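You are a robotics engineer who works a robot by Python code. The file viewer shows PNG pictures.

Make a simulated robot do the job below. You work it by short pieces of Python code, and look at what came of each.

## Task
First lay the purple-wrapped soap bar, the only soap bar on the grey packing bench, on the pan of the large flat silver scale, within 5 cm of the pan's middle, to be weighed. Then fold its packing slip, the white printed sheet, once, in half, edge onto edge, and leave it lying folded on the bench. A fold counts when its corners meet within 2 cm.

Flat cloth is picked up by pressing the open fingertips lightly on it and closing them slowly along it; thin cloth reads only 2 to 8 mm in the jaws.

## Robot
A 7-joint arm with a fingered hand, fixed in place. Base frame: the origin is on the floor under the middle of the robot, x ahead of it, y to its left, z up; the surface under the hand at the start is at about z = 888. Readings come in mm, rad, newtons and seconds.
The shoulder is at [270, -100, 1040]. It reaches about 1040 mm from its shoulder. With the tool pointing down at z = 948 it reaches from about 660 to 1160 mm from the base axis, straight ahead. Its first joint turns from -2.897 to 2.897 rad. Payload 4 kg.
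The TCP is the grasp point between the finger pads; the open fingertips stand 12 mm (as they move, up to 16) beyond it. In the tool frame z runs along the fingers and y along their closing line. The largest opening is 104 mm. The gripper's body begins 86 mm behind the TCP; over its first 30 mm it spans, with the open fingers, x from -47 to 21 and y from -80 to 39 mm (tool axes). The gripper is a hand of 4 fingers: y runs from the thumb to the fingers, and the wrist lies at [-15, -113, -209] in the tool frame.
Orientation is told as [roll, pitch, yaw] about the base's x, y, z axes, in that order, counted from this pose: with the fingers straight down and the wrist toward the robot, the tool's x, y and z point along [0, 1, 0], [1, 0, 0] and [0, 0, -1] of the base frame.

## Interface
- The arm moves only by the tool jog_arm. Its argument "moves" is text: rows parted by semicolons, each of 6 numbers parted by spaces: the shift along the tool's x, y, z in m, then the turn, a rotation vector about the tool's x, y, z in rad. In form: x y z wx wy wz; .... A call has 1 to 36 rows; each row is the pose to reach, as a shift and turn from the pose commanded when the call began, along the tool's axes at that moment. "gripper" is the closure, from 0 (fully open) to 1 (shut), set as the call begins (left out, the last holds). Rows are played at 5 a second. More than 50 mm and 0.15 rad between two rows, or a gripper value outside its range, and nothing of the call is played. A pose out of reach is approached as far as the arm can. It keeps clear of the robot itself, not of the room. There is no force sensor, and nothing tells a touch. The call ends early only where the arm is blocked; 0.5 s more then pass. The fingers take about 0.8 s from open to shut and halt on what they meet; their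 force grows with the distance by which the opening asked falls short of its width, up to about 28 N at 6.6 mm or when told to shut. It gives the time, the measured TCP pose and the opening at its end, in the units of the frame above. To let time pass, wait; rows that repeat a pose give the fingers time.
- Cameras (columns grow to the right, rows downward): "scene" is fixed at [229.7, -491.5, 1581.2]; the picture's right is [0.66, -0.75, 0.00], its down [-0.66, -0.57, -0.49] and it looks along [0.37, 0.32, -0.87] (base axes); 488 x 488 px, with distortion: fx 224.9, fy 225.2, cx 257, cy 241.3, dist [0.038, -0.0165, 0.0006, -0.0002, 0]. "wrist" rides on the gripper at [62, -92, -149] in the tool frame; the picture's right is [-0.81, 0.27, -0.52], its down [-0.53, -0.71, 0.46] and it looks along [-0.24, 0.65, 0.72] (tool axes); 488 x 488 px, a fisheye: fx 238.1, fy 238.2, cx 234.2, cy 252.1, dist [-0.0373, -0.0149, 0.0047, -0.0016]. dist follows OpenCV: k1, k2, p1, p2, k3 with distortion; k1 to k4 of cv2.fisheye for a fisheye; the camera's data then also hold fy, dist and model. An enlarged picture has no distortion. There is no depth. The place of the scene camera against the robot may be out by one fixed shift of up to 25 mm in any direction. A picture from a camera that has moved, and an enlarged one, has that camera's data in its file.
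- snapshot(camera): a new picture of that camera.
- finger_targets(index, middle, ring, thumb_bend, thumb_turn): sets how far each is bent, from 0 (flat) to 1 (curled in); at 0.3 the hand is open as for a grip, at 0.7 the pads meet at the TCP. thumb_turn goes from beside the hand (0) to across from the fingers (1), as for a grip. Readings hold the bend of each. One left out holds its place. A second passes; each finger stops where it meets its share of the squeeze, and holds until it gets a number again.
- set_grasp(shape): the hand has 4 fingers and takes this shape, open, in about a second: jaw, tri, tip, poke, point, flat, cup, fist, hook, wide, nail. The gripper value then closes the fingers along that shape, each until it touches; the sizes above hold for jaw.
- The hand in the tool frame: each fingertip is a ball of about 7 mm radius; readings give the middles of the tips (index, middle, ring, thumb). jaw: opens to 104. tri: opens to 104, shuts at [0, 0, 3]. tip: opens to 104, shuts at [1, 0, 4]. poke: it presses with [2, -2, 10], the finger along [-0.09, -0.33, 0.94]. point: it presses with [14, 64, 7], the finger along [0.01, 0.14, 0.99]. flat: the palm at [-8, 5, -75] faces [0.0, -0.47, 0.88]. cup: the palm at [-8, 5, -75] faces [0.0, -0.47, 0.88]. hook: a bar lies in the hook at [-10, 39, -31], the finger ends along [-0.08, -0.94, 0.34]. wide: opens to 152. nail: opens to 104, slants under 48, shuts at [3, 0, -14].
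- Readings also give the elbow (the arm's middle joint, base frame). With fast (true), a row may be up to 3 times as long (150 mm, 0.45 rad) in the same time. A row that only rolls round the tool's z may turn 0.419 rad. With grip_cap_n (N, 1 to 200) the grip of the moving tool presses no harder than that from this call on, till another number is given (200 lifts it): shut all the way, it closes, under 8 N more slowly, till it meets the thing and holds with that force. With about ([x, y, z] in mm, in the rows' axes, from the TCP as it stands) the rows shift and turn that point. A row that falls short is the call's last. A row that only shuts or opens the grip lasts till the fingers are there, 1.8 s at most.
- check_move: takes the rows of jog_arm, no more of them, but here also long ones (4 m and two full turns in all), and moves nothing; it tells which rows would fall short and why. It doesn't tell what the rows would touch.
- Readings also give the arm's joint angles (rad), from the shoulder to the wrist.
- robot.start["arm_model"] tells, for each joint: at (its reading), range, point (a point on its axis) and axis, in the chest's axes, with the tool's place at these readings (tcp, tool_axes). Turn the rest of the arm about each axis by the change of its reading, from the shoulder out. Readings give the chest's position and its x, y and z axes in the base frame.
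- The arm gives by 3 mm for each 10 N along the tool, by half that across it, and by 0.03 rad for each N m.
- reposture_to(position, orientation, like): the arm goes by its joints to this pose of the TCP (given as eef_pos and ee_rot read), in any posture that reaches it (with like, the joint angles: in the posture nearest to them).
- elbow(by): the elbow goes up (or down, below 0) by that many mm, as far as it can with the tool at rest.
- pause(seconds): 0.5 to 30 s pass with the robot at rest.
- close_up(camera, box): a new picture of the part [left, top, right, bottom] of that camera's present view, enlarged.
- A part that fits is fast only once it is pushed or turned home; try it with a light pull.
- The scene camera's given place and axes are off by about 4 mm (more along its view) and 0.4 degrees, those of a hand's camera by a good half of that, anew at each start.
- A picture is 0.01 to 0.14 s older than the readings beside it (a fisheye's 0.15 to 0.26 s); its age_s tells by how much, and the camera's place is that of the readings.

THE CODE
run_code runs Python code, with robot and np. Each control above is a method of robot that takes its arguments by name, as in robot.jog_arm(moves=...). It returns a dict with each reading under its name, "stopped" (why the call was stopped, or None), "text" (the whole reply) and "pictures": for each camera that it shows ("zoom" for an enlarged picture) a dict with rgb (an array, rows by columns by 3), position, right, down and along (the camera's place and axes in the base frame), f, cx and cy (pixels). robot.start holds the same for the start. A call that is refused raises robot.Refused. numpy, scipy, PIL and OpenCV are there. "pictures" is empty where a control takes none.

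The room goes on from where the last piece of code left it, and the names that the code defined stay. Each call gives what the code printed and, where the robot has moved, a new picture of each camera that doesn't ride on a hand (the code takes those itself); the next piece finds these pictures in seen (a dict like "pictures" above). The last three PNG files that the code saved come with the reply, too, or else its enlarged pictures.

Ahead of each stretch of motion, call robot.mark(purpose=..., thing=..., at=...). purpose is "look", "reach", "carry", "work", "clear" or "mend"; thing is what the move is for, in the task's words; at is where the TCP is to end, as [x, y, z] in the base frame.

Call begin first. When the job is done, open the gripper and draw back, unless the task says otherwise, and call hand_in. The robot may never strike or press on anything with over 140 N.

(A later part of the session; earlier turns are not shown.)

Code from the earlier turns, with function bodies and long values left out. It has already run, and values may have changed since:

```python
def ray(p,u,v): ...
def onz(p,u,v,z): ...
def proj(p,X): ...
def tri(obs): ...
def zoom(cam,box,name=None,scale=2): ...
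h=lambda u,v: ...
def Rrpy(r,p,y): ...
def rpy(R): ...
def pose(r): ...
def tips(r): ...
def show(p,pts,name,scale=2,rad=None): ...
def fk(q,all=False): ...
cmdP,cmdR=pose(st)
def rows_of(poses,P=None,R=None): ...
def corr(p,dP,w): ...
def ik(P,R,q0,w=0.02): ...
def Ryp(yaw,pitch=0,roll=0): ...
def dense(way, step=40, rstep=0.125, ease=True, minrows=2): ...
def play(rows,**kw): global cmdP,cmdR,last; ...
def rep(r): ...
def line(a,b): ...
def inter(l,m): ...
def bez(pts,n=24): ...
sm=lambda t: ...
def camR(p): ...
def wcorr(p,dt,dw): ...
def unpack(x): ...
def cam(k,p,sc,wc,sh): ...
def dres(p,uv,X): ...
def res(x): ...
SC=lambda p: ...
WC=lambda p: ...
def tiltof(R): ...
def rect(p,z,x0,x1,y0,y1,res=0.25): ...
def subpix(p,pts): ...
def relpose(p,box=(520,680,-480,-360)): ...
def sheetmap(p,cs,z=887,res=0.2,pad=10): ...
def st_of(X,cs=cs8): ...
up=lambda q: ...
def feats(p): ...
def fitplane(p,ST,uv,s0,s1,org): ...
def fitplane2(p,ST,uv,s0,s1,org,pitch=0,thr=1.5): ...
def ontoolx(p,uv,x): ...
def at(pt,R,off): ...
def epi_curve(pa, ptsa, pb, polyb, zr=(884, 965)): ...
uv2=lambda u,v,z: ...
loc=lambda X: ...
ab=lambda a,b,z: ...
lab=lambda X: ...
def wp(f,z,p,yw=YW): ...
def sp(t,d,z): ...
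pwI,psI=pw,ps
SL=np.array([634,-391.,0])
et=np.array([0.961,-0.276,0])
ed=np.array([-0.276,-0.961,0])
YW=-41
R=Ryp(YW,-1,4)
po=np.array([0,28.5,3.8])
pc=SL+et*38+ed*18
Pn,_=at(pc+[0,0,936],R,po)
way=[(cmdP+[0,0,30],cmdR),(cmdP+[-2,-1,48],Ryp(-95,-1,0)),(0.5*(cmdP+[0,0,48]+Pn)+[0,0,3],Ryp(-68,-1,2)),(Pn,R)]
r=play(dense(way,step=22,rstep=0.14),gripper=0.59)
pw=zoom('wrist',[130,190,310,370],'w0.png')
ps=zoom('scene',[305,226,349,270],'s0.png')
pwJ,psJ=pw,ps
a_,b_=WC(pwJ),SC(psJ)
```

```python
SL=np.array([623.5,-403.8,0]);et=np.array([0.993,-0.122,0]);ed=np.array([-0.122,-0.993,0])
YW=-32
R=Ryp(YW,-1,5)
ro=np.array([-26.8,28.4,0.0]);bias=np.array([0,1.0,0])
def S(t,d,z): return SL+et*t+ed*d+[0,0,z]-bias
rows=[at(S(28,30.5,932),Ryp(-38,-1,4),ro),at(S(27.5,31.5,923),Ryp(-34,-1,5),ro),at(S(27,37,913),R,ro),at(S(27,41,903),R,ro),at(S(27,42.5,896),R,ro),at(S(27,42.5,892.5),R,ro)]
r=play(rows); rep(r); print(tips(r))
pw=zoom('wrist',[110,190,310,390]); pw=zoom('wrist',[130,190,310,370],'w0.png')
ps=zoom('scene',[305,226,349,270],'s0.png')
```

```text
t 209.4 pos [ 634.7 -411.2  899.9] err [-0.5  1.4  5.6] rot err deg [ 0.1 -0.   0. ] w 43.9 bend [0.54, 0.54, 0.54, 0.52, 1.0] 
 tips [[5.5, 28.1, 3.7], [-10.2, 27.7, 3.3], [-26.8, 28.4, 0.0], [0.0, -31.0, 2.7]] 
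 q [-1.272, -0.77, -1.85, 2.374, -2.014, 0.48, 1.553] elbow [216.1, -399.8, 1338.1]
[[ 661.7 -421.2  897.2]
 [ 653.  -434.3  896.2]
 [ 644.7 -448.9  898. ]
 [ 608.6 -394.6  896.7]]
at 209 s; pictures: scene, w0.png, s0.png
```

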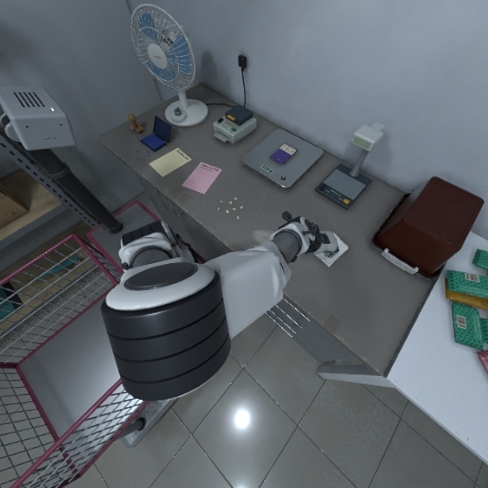

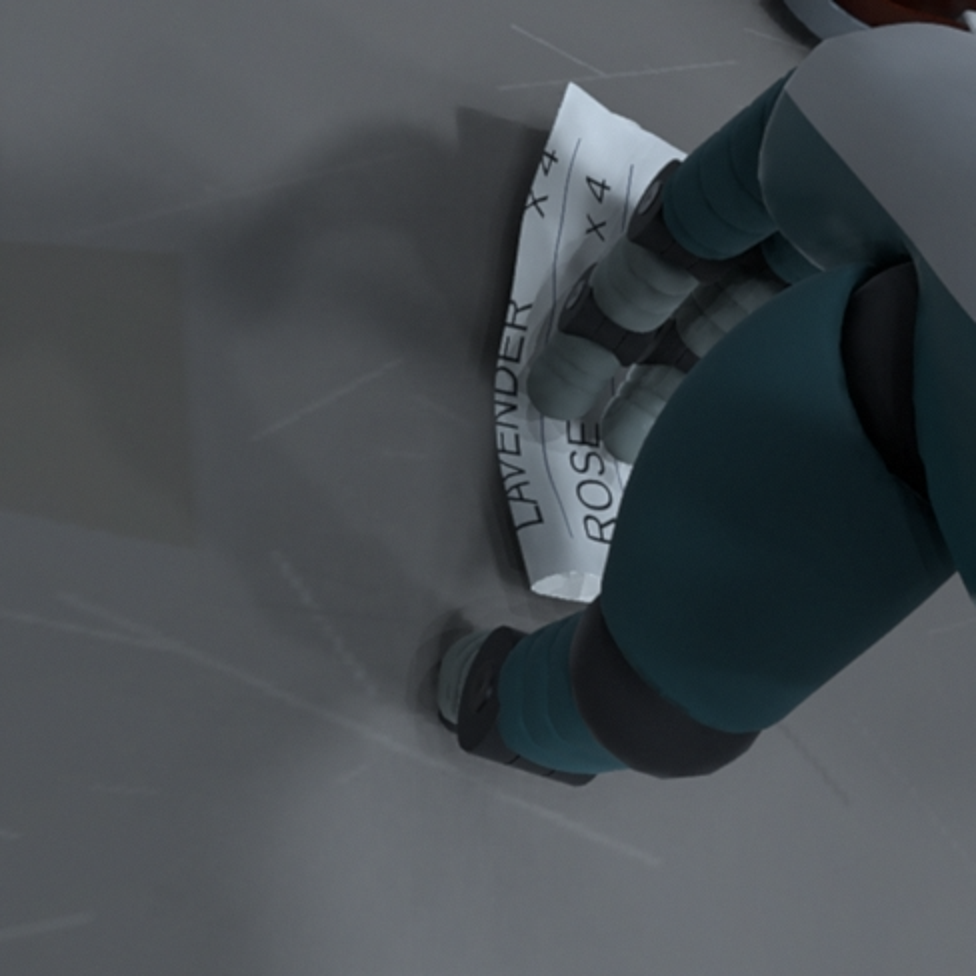

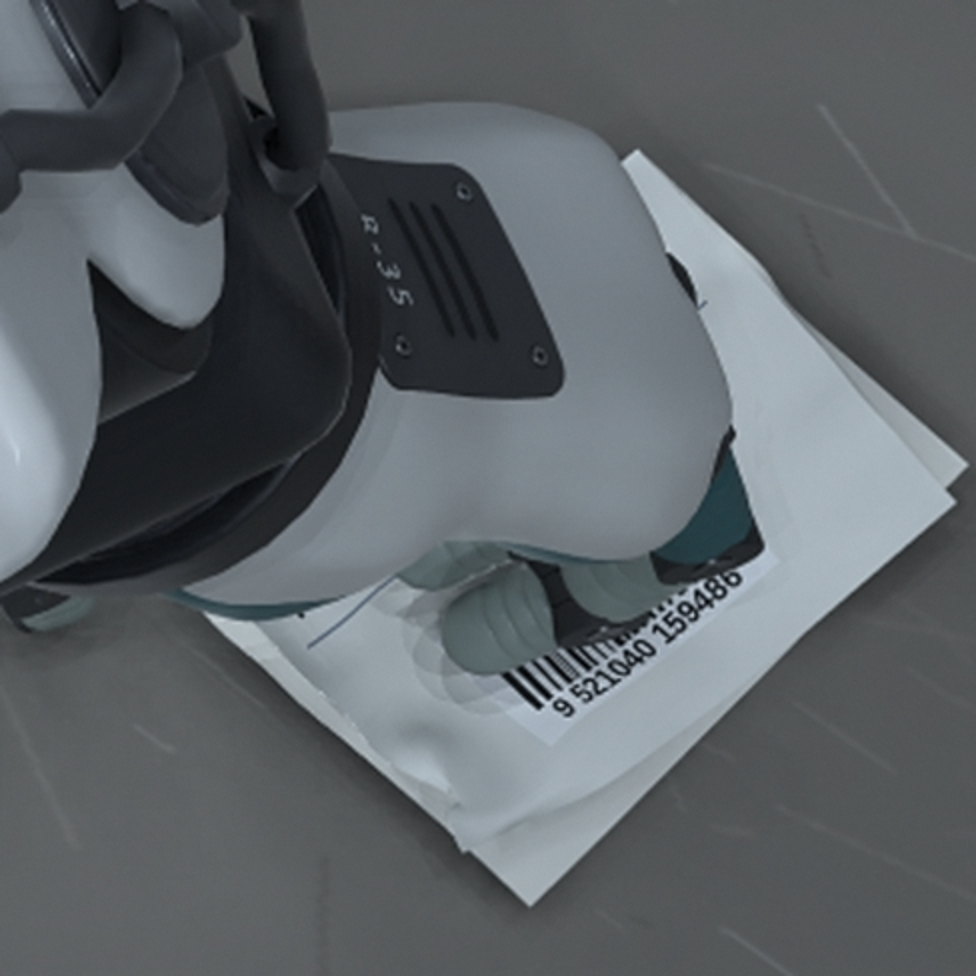

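```python
pwK,psK=pw,ps
a_,b_=WC(pwK),SC(psK)
for z in (889,892,895,898,901,904,908): print(z,'corner',onz(a_,*h(532,591),z),'baseedge',onz(a_,*h(590,601),z),'flapedge',onz(a_,*h(590,573),z),'l1L',onz(a_,*h(571,537),z),'| sc l2L',onz(b_,*h(308,648),z),'baseedge',onz(b_,*h(205,617),z))
print('TL',onz(b_,*h(530,907),889),'BL',onz(b_,*h(463,852),894))
X,e=tri([(a_,*h(570,82)),(b_,*h(638,149))]);print('spR',X,e)
p3=zoom('wrist',[205,265,265,325],'w1.png')
```

```text
889 corner [ 625.6 -410.8  889. ] baseedge [ 622.9 -421.8  889. ] flapedge [ 627.9 -423.1  889. ] l1L [ 634.8 -420.9  889. ] | sc l2L [ 630.7 -429.5  889. ] baseedge [ 624.7 -414.9  889. ]
892 corner [ 624.7 -409.2  892. ] baseedge [ 622.1 -419.9  892. ] flapedge [ 627.  -421.3  892. ] l1L [ 633.8 -419.1  892. ] | sc l2L [ 629.  -429.8  892. ] baseedge [ 623.  -415.2  892. ]
895 corner [ 623.8 -407.6  895. ] baseedge [ 621.2 -418.1  895. ] flapedge [ 626.1 -419.4  895. ] l1L [ 632.7 -417.3  895. ] | sc l2L [ 627.3 -430.1  895. ] baseedge [ 621.4 -415.5  895. ]
898 corner [ 623.  -405.9  898. ] baseedge [ 620.4 -416.3  898. ] flapedge [ 625.1 -417.5  898. ] l1L [ 631.7 -415.5  898. ] | sc l2L [ 625.6 -430.3  898. ] baseedge [ 619.7 -415.9  898. ]
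901 corner [ 622.1 -404.3  901. ] baseedge [ 619.6 -414.4  901. ] flapedge [ 624.2 -415.7  901. ] l1L [ 630.6 -413.7  901. ] | sc l2L [ 623.9 -430.6  901. ] baseedge [ 618.  -416.2  901. ]
904 corner [ 621.2 -402.7  904. ] baseedge [ 618.8 -412.6  904. ] flapedge [ 623.3 -413.8  904. ] l1L [ 629.6 -411.9  904. ] | sc l2L [ 622.2 -430.9  904. ] baseedge [ 616.4 -416.6  904. ]
908 corner [ 620.1 -400.5  908. ] baseedge [ 617.7 -410.2  908. ] flapedge [ 622.1 -411.4  908. ] l1L [ 628.2 -409.4  908. ] | sc l2L [ 619.9 -431.3  908. ] baseedge [ 614.1 -417.   908. ]
TL [ 616.9 -477.7  889. ] BL [ 615.1 -465.7  894. ]
spR [ 714.4 -423.2  923.4] [np.float64(0.6123792692890082), np.float64(0.6123792692887765)]
at 209 s; pictures: w1.png
```

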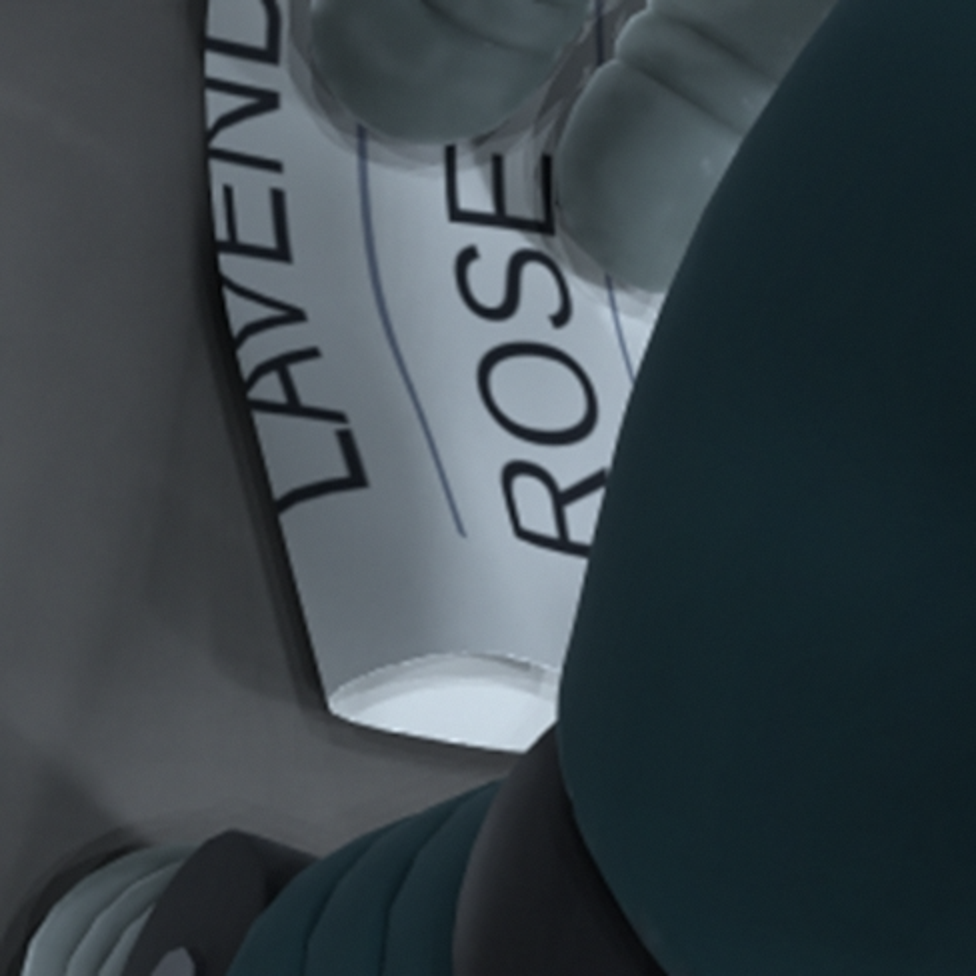

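```python
po=np.array([-10.2,27.7,3.3]); pm=cmdP+cmdR@po
R=Ryp(YW,-2.4,5)
r=play([at(pm-[0,0,0.5],R,po)])
r=robot.finger_targets(thumb_bend=0.70,thumb_turn=1.0); last=r; rep(r); print(tips(r))
pw=zoom('wrist',[110,190,310,390]); pw=zoom('wrist',[170,210,290,330],'w0.png')
ps=zoom('scene',[305,226,349,270],'s0.png')
```

```text
t 211.3 pos [ 635.  -408.4  901.7] err [-0.1  4.1  8.5] rot err deg [ 0.8  0.7 -0.1] w 39.0 bend [0.54, 0.53, 0.54, 0.62, 1.0] 
 tips [[5.5, 28.1, 3.7], [-10.8, 29.2, 4.5], [-26.8, 28.4, 0.0], [-2.8, -25.3, 4.6]] 
 q [-1.265, -0.773, -1.84, 2.382, -2.028, 0.487, 1.571] elbow [214.6, -401.9, 1332.4]
[[ 662.  -418.4  899.2]
 [ 654.4 -432.7  896.9]
 [ 644.9 -446.1  899.9]
 [ 612.4 -397.   896.3]]
at 211 s; pictures: scene, w0.png, s0.png
```

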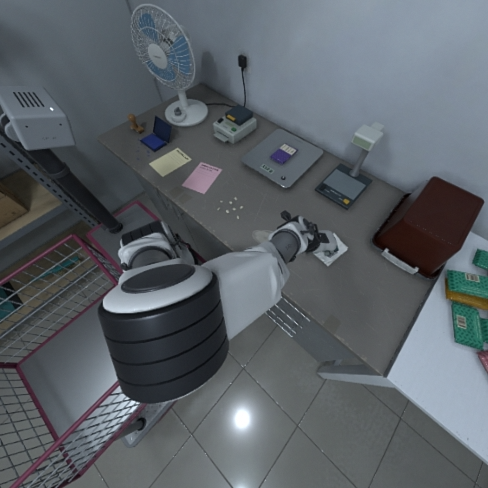

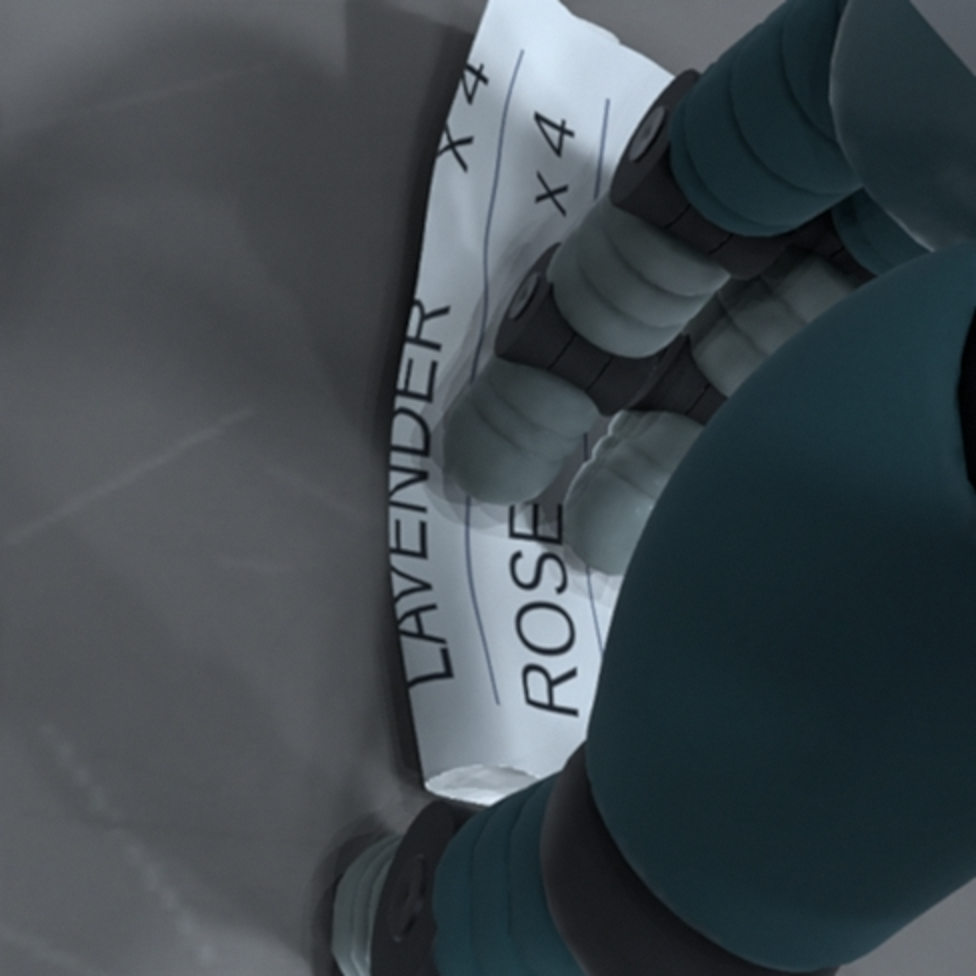

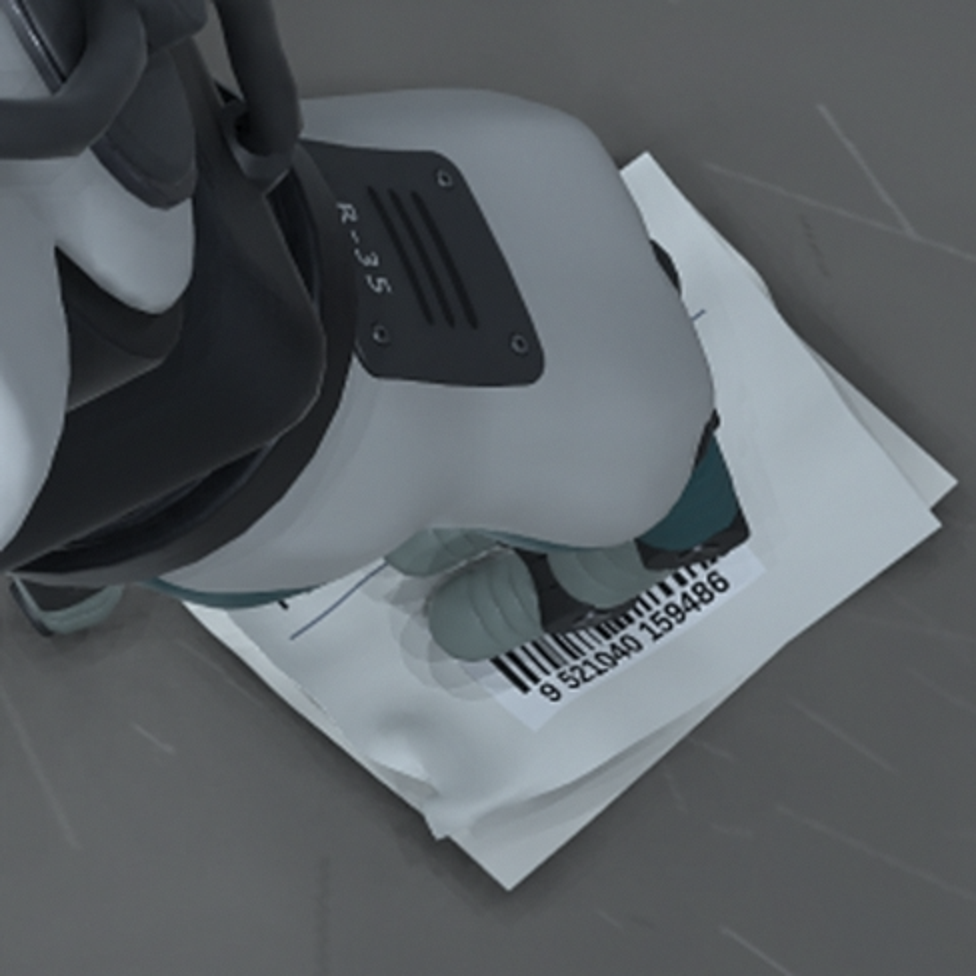

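```python
R=Ryp(YW,-0.2,5)
r=play([at(pm,R,po)]); rep(r); print(tips(r))
r=robot.finger_targets(thumb_bend=0.70,thumb_turn=1.0); last=r; rep(r); print(tips(r))
pw=zoom('wrist',[110,190,310,390]); pw=zoom('wrist',[170,210,290,330],'w0.png')
ps=zoom('scene',[305,226,349,270],'s0.png')
```

```text
t 212.0 pos [ 635.  -409.9  901.1] err [-0.2  2.7  6.4] rot err deg [0.3 0.2 0. ] w 37.7 bend [0.54, 0.54, 0.54, 0.62, 1.0] 
 tips [[5.5, 28.1, 3.7], [-11.5, 29.0, 4.0], [-26.8, 28.4, 0.0], [-1.8, -23.9, 3.6]] 
 q [-1.285, -0.745, -1.866, 2.363, -1.96, 0.457, 1.52] elbow [222.0, -394.5, 1344.4]
[[ 661.9 -419.8  897.8]
 [ 653.7 -434.7  896. ]
 [ 645.  -447.6  898.7]
 [ 613.9 -398.5  897.4]]
t 213.1 pos [ 633.2 -411.6  900.9] err [-2.   1.   6.2] rot err deg [-0.2 -0.1  0.1] w 25.0 bend [0.54, 0.53, 0.54, 0.71, 1.0] 
 tips [[5.5, 28.1, 3.7], [-11.4, 29.3, 3.2], [-26.8, 28.4, 0.0], [-0.3, -11.3, 3.8]] 
 q [-1.279, -0.752, -1.861, 2.367, -1.979, 0.464, 1.529] elbow [219.4, -395.6, 1340.2]
[[ 660.1 -421.5  897.8]
 [ 652.3 -436.5  896.9]
 [ 643.2 -449.3  898.8]
 [ 623.6 -405.6  897. ]]
at 213 s; pictures: scene, w0.png, s0.png
```

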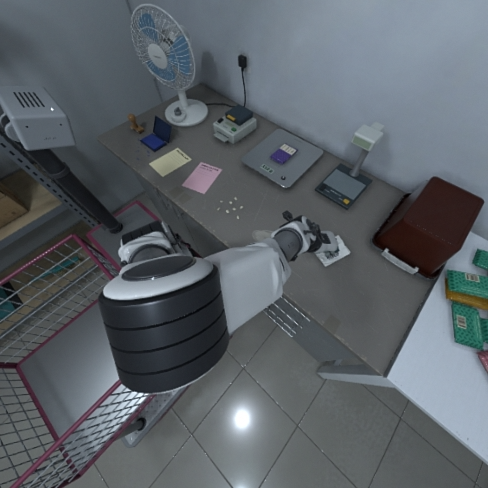

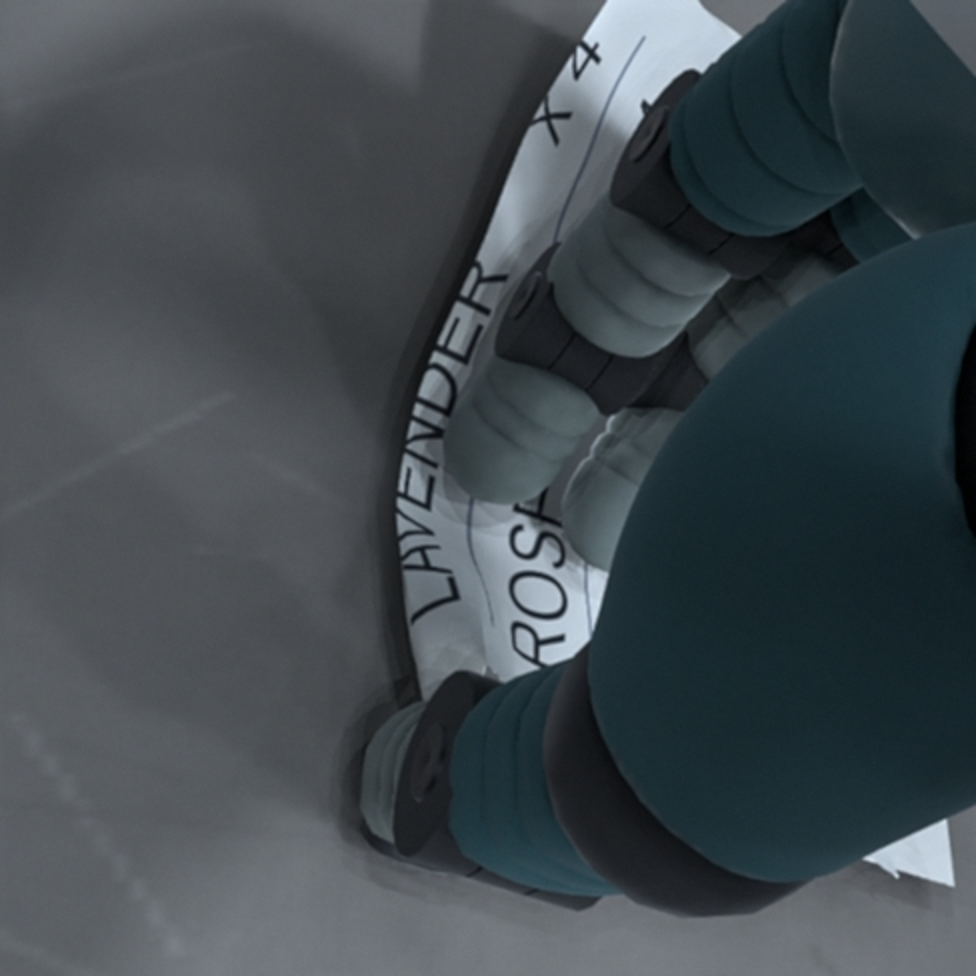

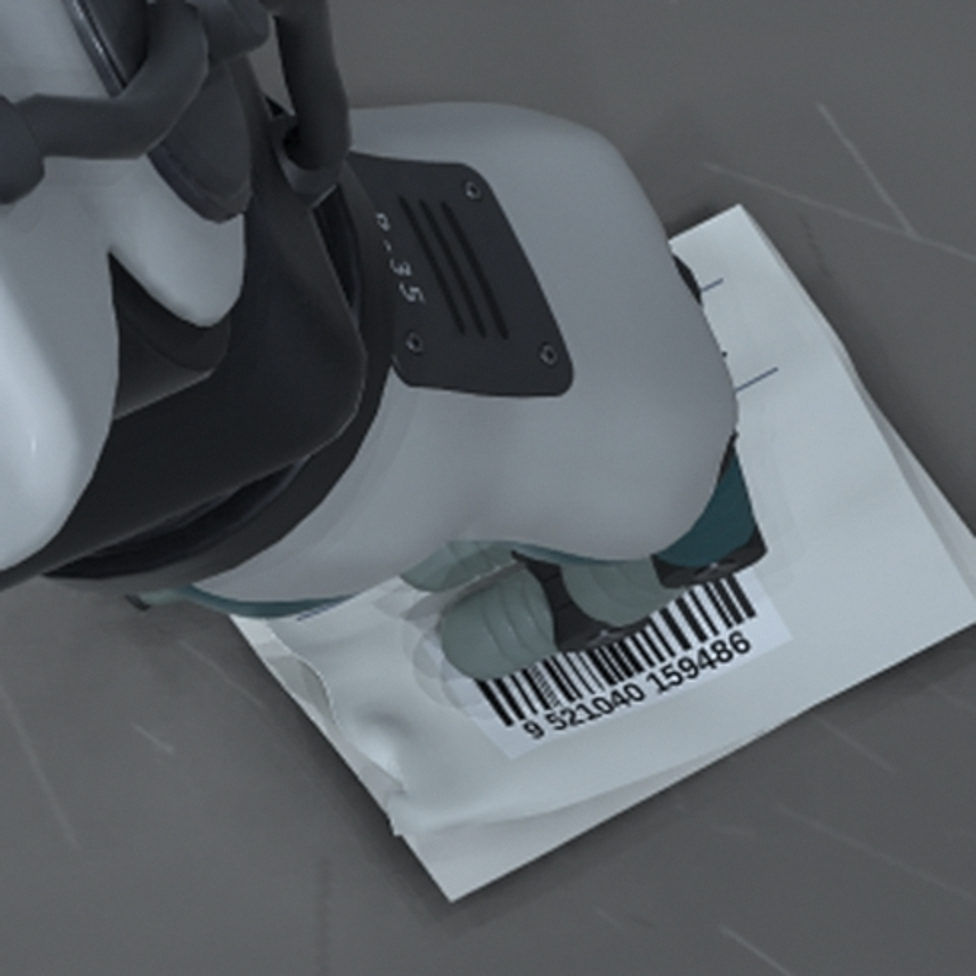

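```python
pwL,psL=pw,ps
p3=zoom('wrist',[210,270,260,320],'w1.png')
p2=zoom('scene',[307,247,327,267],'s1.png')
a_,b_=WC(pwL),SC(psL)
for z in (889,893,897,901,905,909): print(z,'spine@L',onz(a_,*h(412,622),z),'spine end',onz(a_,*h(424,700),z),'l1L',onz(a_,*h(493,627),z),'| sc l2L',onz(b_,*h(297,620),z))
X,e=tri([(a_,*h(955,886)),(b_,*h(451,903))]);print('TL',X,e)
X,e=tri([(a_,*h(898,878)),(b_,*h(395,834))]);print('BL',X,e)
```

```text
889 spine@L [ 644.1 -410.9  889. ] spine end [ 635.3 -410.5  889. ] l1L [ 643.1 -420.7  889. ] | sc l2L [ 633.6 -425.6  889. ]
893 spine@L [ 642.5 -408.8  893. ] spine end [ 633.9 -408.4  893. ] l1L [ 641.6 -418.3  893. ] | sc l2L [ 631.3 -426.   893. ]
897 spine@L [ 640.9 -406.7  897. ] spine end [ 632.6 -406.3  897. ] l1L [ 640. -416.  897.] | sc l2L [ 629.  -426.4  897. ]
901 spine@L [ 639.4 -404.6  901. ] spine end [ 631.2 -404.2  901. ] l1L [ 638.5 -413.6  901. ] | sc l2L [ 626.7 -426.8  901. ]
905 spine@L [ 637.8 -402.5  905. ] spine end [ 629.9 -402.1  905. ] l1L [ 636.9 -411.3  905. ] | sc l2L [ 624.4 -427.2  905. ]
909 spine@L [ 636.2 -400.3  909. ] spine end [ 628.5 -399.9  909. ] l1L [ 635.4 -408.9  909. ] | sc l2L [ 622.1 -427.6  909. ]
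TL [ 607.5 -469.   894. ] [np.float64(0.4487398710682829), np.float64(0.44873987106842084)]
BL [ 608.4 -457.   899.1] [np.float64(0.28834187972540265), np.float64(0.28834187972544273)]
at 213 s; pictures: w1.png, s1.png
```

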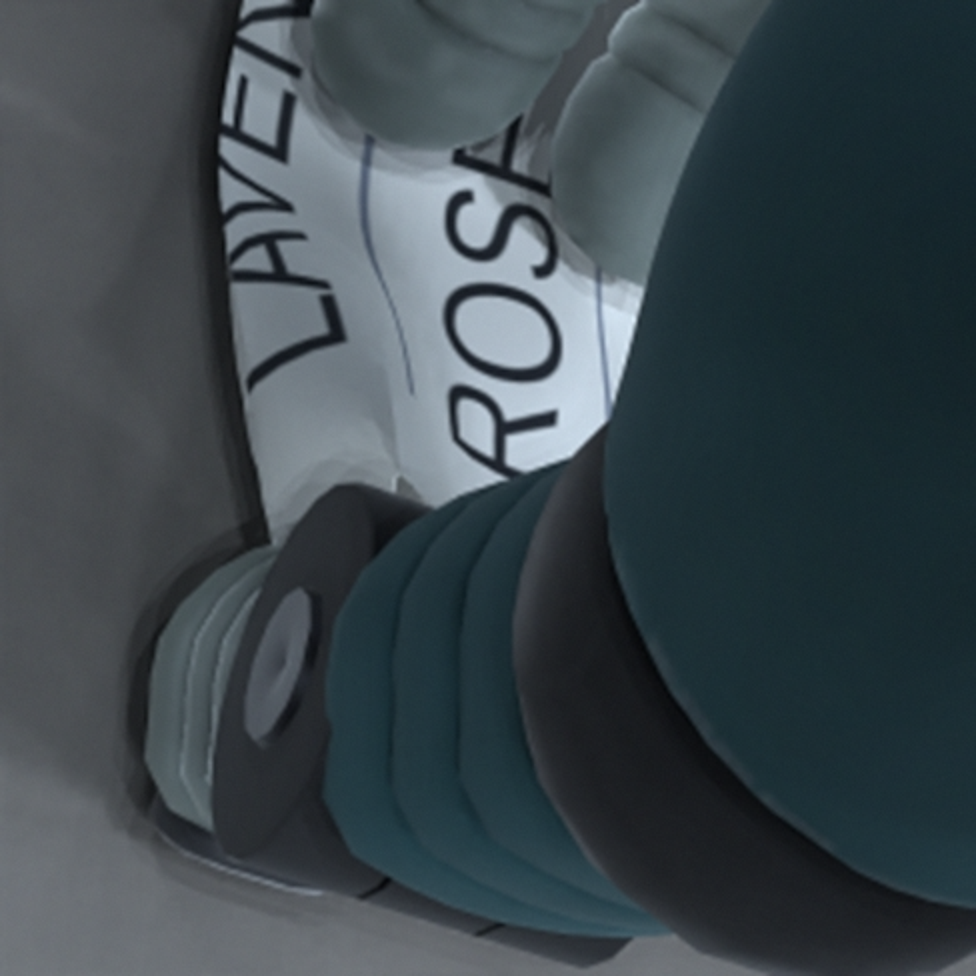

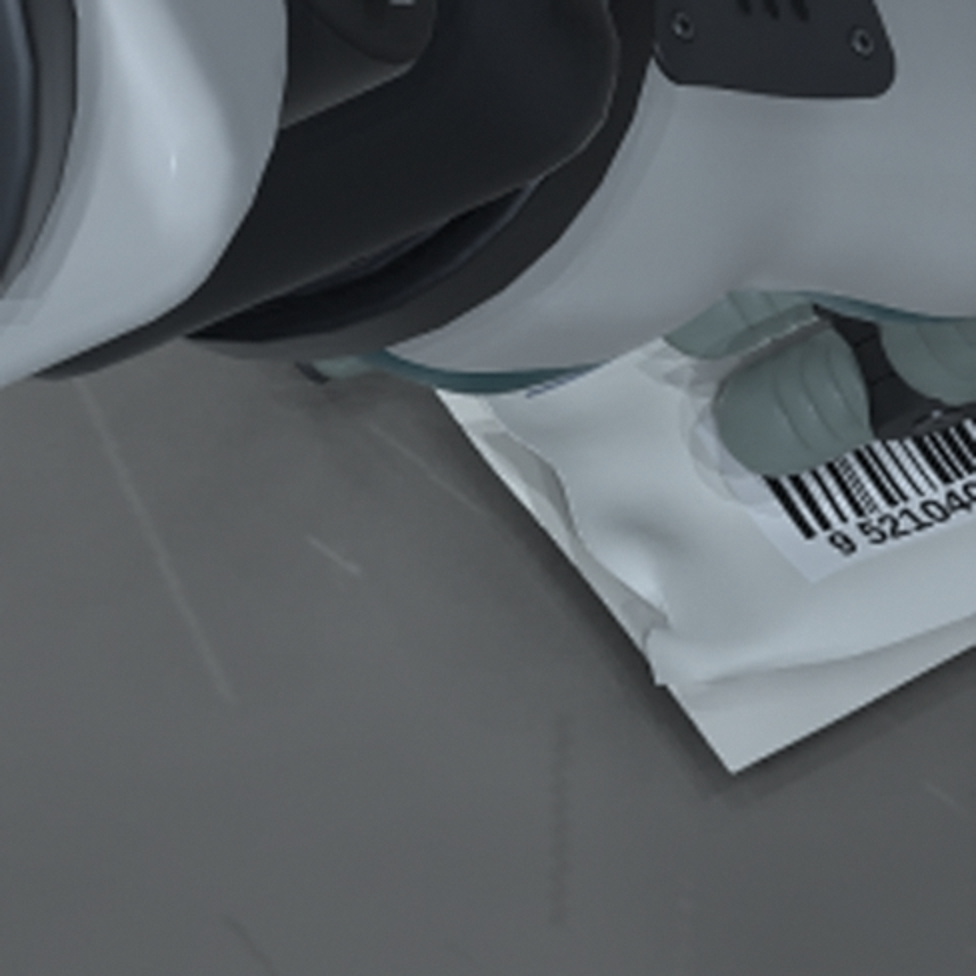

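```python
po=np.array([-3,28.6,3.7]); pm=cmdP+cmdR@po; print(pm)
pm[2]=889.0
fy=Ryp(YW)[:,1]
rows=[at(pm,Ryp(YW,2,0.5),po),at(pm+fy*0.5,Ryp(YW,8,0),po),at(pm+fy*1.2,Ryp(YW,14,0),po),at(pm+fy*1.8,Ryp(YW,19,0),po)]
print(robot.check_move(moves=rows_of(rows))['text'][:200])
r=play(rows); rep(r); print(tips(r))
pw=zoom('wrist',[110,190,310,390]); pw=zoom('wrist',[180,220,300,340],'w0.png')
ps=zoom('scene',[305,226,349,270],'s0.png')
```

```text
[ 658.1 -430.   890.9]
every row is in reach
fingertips at the last pose, as now bent (base frame): [[663.0, -422.0, 890.0], [655.0, -437.0, 890.0], [647.0, -451.0, 894.0], [628.0, -407.0, 903.0]]
t 214.4 pos [ 640.8 -414.9  907.6] err [ 1.5 -0.1  5.8] rot err deg [-0.4 -0.5  0.2] w 19.3 bend [0.56, 0.54, 0.54, 0.74, 1.0] 
 tips [[5.5, 26.2, 3.3], [-10.6, 27.9, 3.4], [-26.8, 28.4, 0.0], [0.4, -8.0, 4.3]] 
 q [-1.473, -0.717, -1.936, 2.138, -1.183, 0.675, 0.831] elbow [278.1, -390.1, 1347.6]
[[ 663.9 -422.8  896.2]
 [ 656.8 -437.3  895.6]
 [ 649.6 -451.9  898.7]
 [ 633.4 -409.8  906. ]]
at 214 s; pictures: scene, w0.png, s0.png
```

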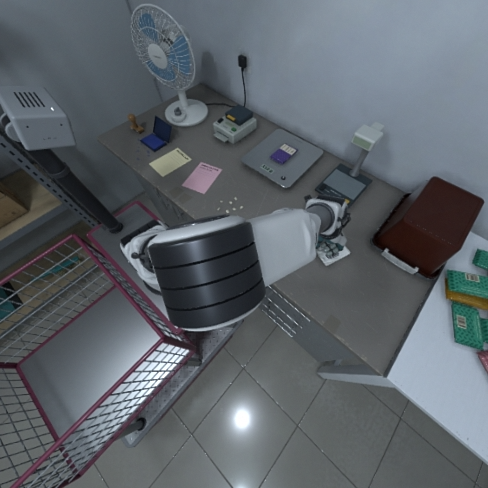

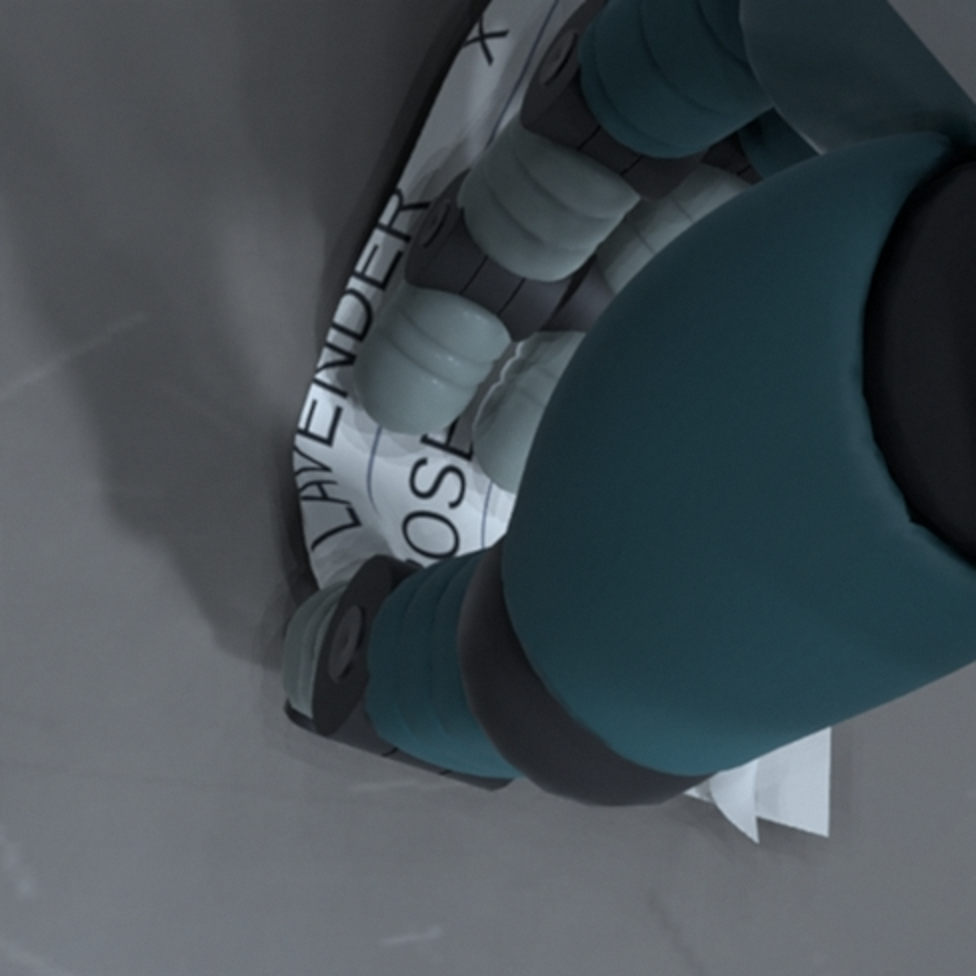

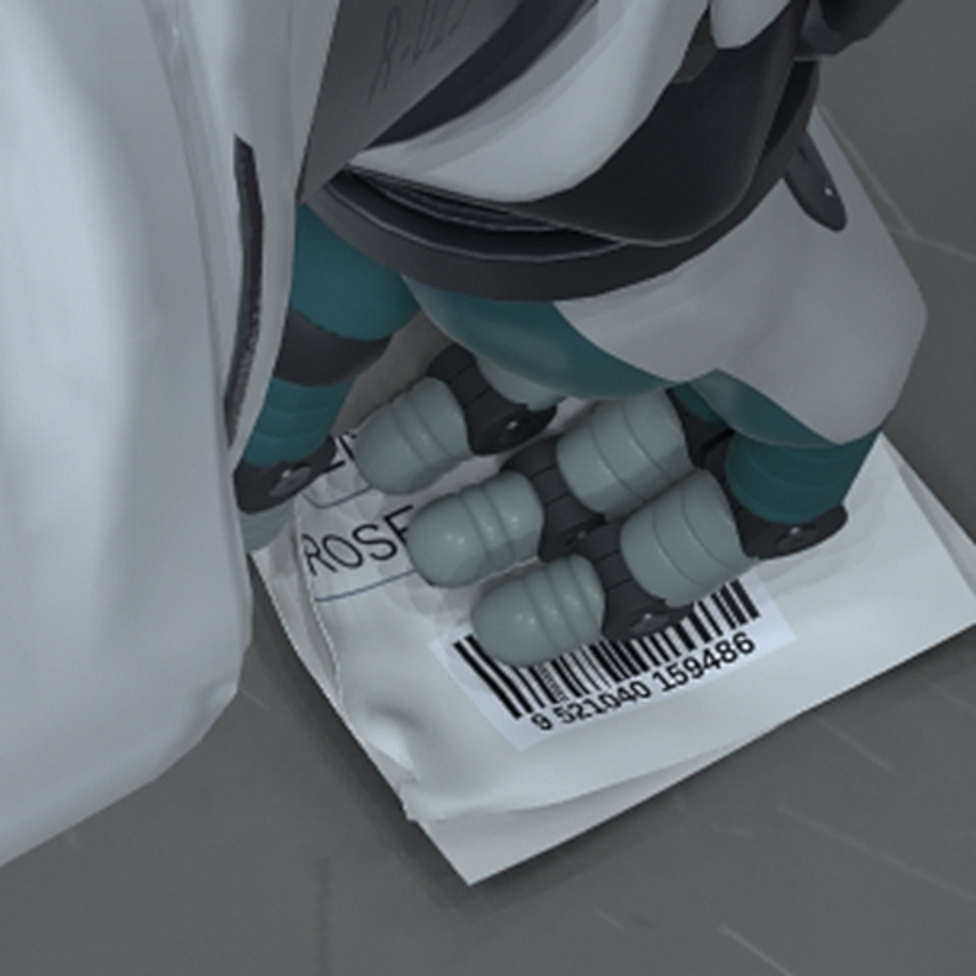

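```python
r=robot.finger_targets(thumb_bend=0.785,thumb_turn=1.0); last=r; rep(r); print(tips(r))
pw=zoom('wrist',[110,190,310,390]); pw=zoom('wrist',[180,220,300,340],'w0.png')
ps=zoom('scene',[311,238,337,264],'s0.png')
```

```text
t 215.3 pos [ 640.6 -414.8  907.8] err [ 1.3 -0.   6. ] rot err deg [-0.4 -0.5  0.2] w 5.9 bend [0.56, 0.54, 0.54, 0.78, 1.0] 
 tips [[5.5, 26.2, 3.3], [-10.6, 27.9, 3.4], [-26.8, 28.4, 0.0], [2.6, 7.1, -2.8]] 
 q [-1.473, -0.717, -1.936, 2.138, -1.182, 0.677, 0.829] elbow [278.1, -390.1, 1347.6]
[[ 663.7 -422.7  896.4]
 [ 656.6 -437.2  895.8]
 [ 649.4 -451.8  898.9]
 [ 648.4 -416.6  908.2]]
at 215 s; pictures: scene, w0.png, s0.png
```

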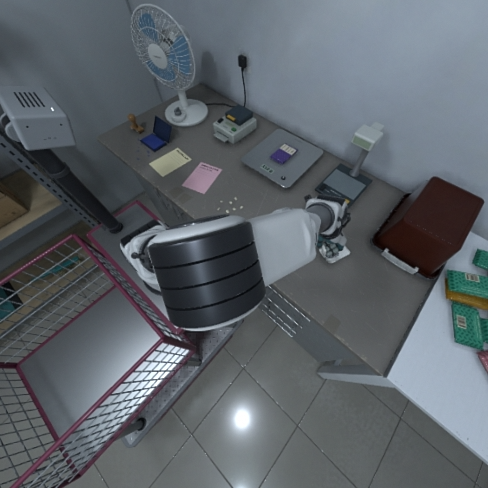

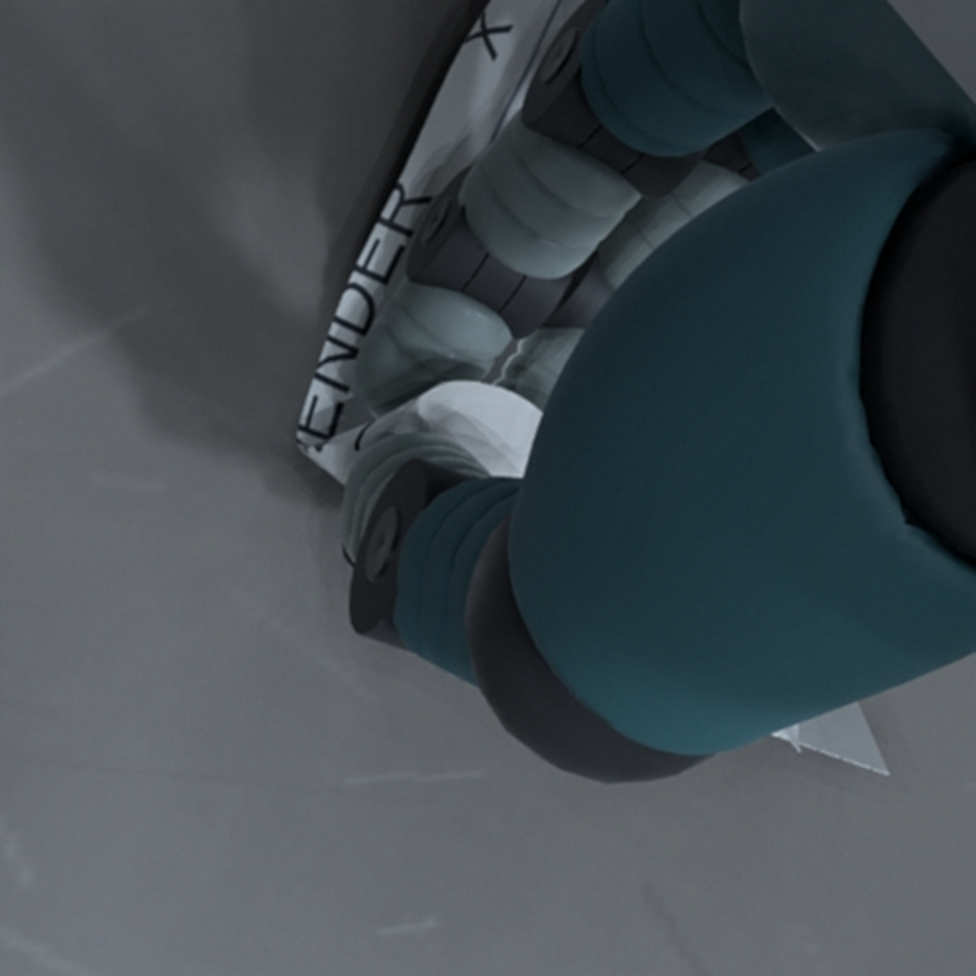

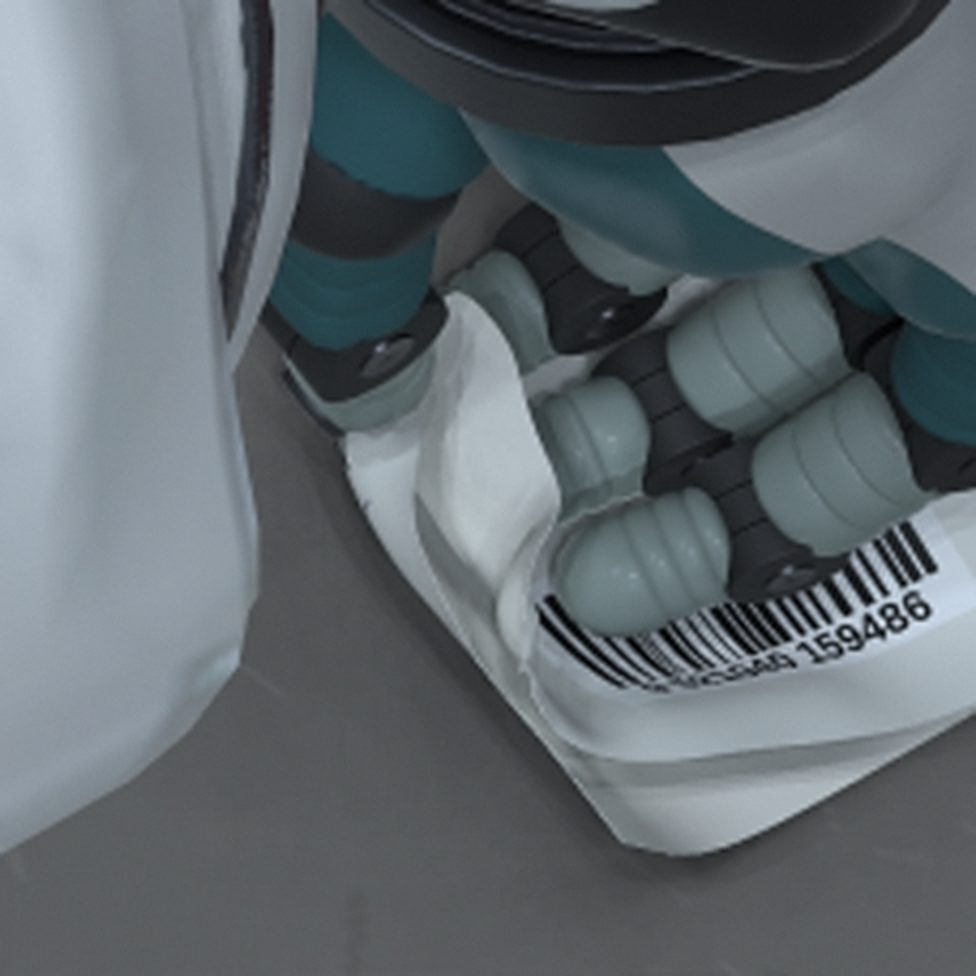

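```python
r=robot.finger_targets(thumb_bend=0.5,thumb_turn=1.0); last=r; rep(r); print(tips(r))
pw=zoom('wrist',[110,190,310,390]); pw=zoom('wrist',[180,220,300,340],'w0.png')
ps=zoom('scene',[311,238,337,264],'s0.png')
```

```text
t 216.4 pos [ 640.7 -414.8  907.7] err [ 1.4 -0.   5.9] rot err deg [-0.4 -0.5  0.2] w 45.1 bend [0.56, 0.54, 0.54, 0.53, 1.0] 
 tips [[5.5, 26.2, 3.3], [-11.2, 28.4, 3.4], [-26.8, 28.4, 0.0], [-0.1, -33.2, 2.9]] 
 q [-1.473, -0.717, -1.936, 2.138, -1.183, 0.675, 0.831] elbow [278.1, -390.1, 1347.6]
[[ 663.8 -422.7  896.3]
 [ 656.8 -438.   895.5]
 [ 649.5 -451.8  898.8]
 [ 613.1 -397.8  915.4]]
at 216 s; pictures: scene, w0.png, s0.png
```

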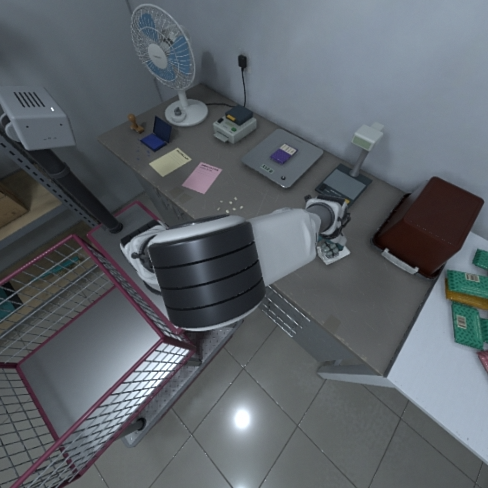

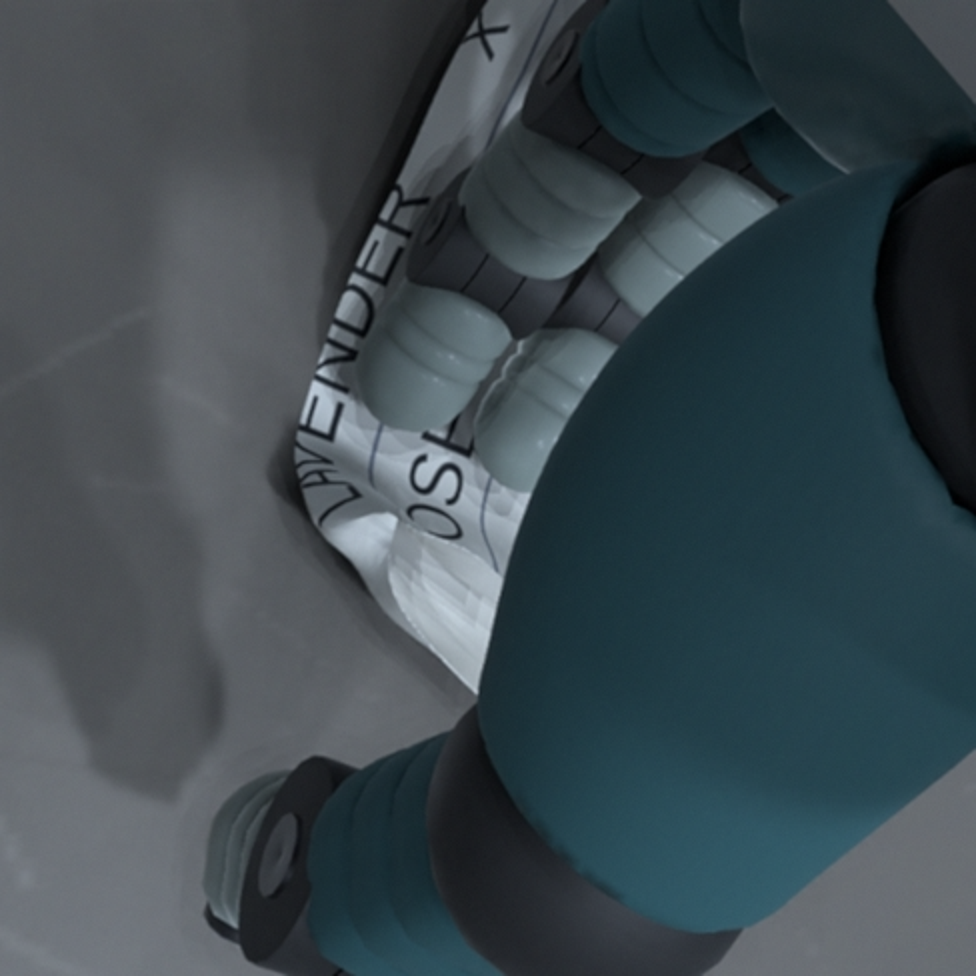

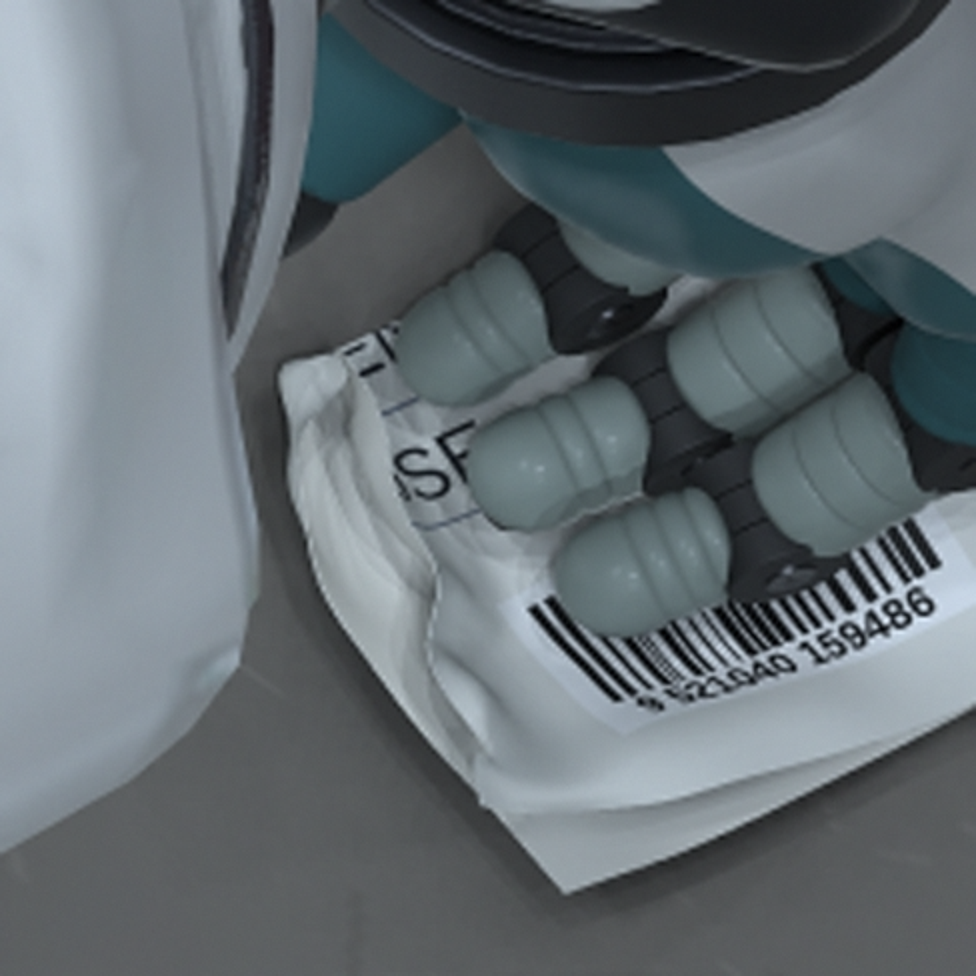

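```python
P3=np.array([620,-362,985.]);R=Ryp(-80,-6,0)
way=[(cmdP+[0,0,30],cmdR),(cmdP+[-2,6,58],Ryp(-42,14,0)),(P3,R)]
robot.mark(purpose='clear',thing='packing slip',at=[float(x) for x in P3])
r=play(dense(way,step=22,rstep=0.14)); rep(r)
pw=zoom('wrist',[110,150,290,330]); pw=zoom('wrist',[120,170,300,350],'w0.png')
ps=zoom('scene',[308,226,352,270],'s0.png')
```

```text
t 219.0 pos [ 618.6 -361.3  985.7] err [-1.4  0.7  0.7] rot err deg [ 0.1 -0.1 -0. ] w 47.2 bend [0.54, 0.5, 0.54, 0.52, 1.0] 
 tips [[5.7, 28.0, 4.0], [-11.0, 31.6, 5.7], [-26.8, 28.4, 0.0], [-0.1, -33.2, 2.9]] 
 q [-1.686, -0.183, -2.005, 2.407, -1.405, 0.805, 2.166] elbow [317.7, -189.6, 1455.1]
at 219 s; pictures: scene, w0.png, s0.png
```

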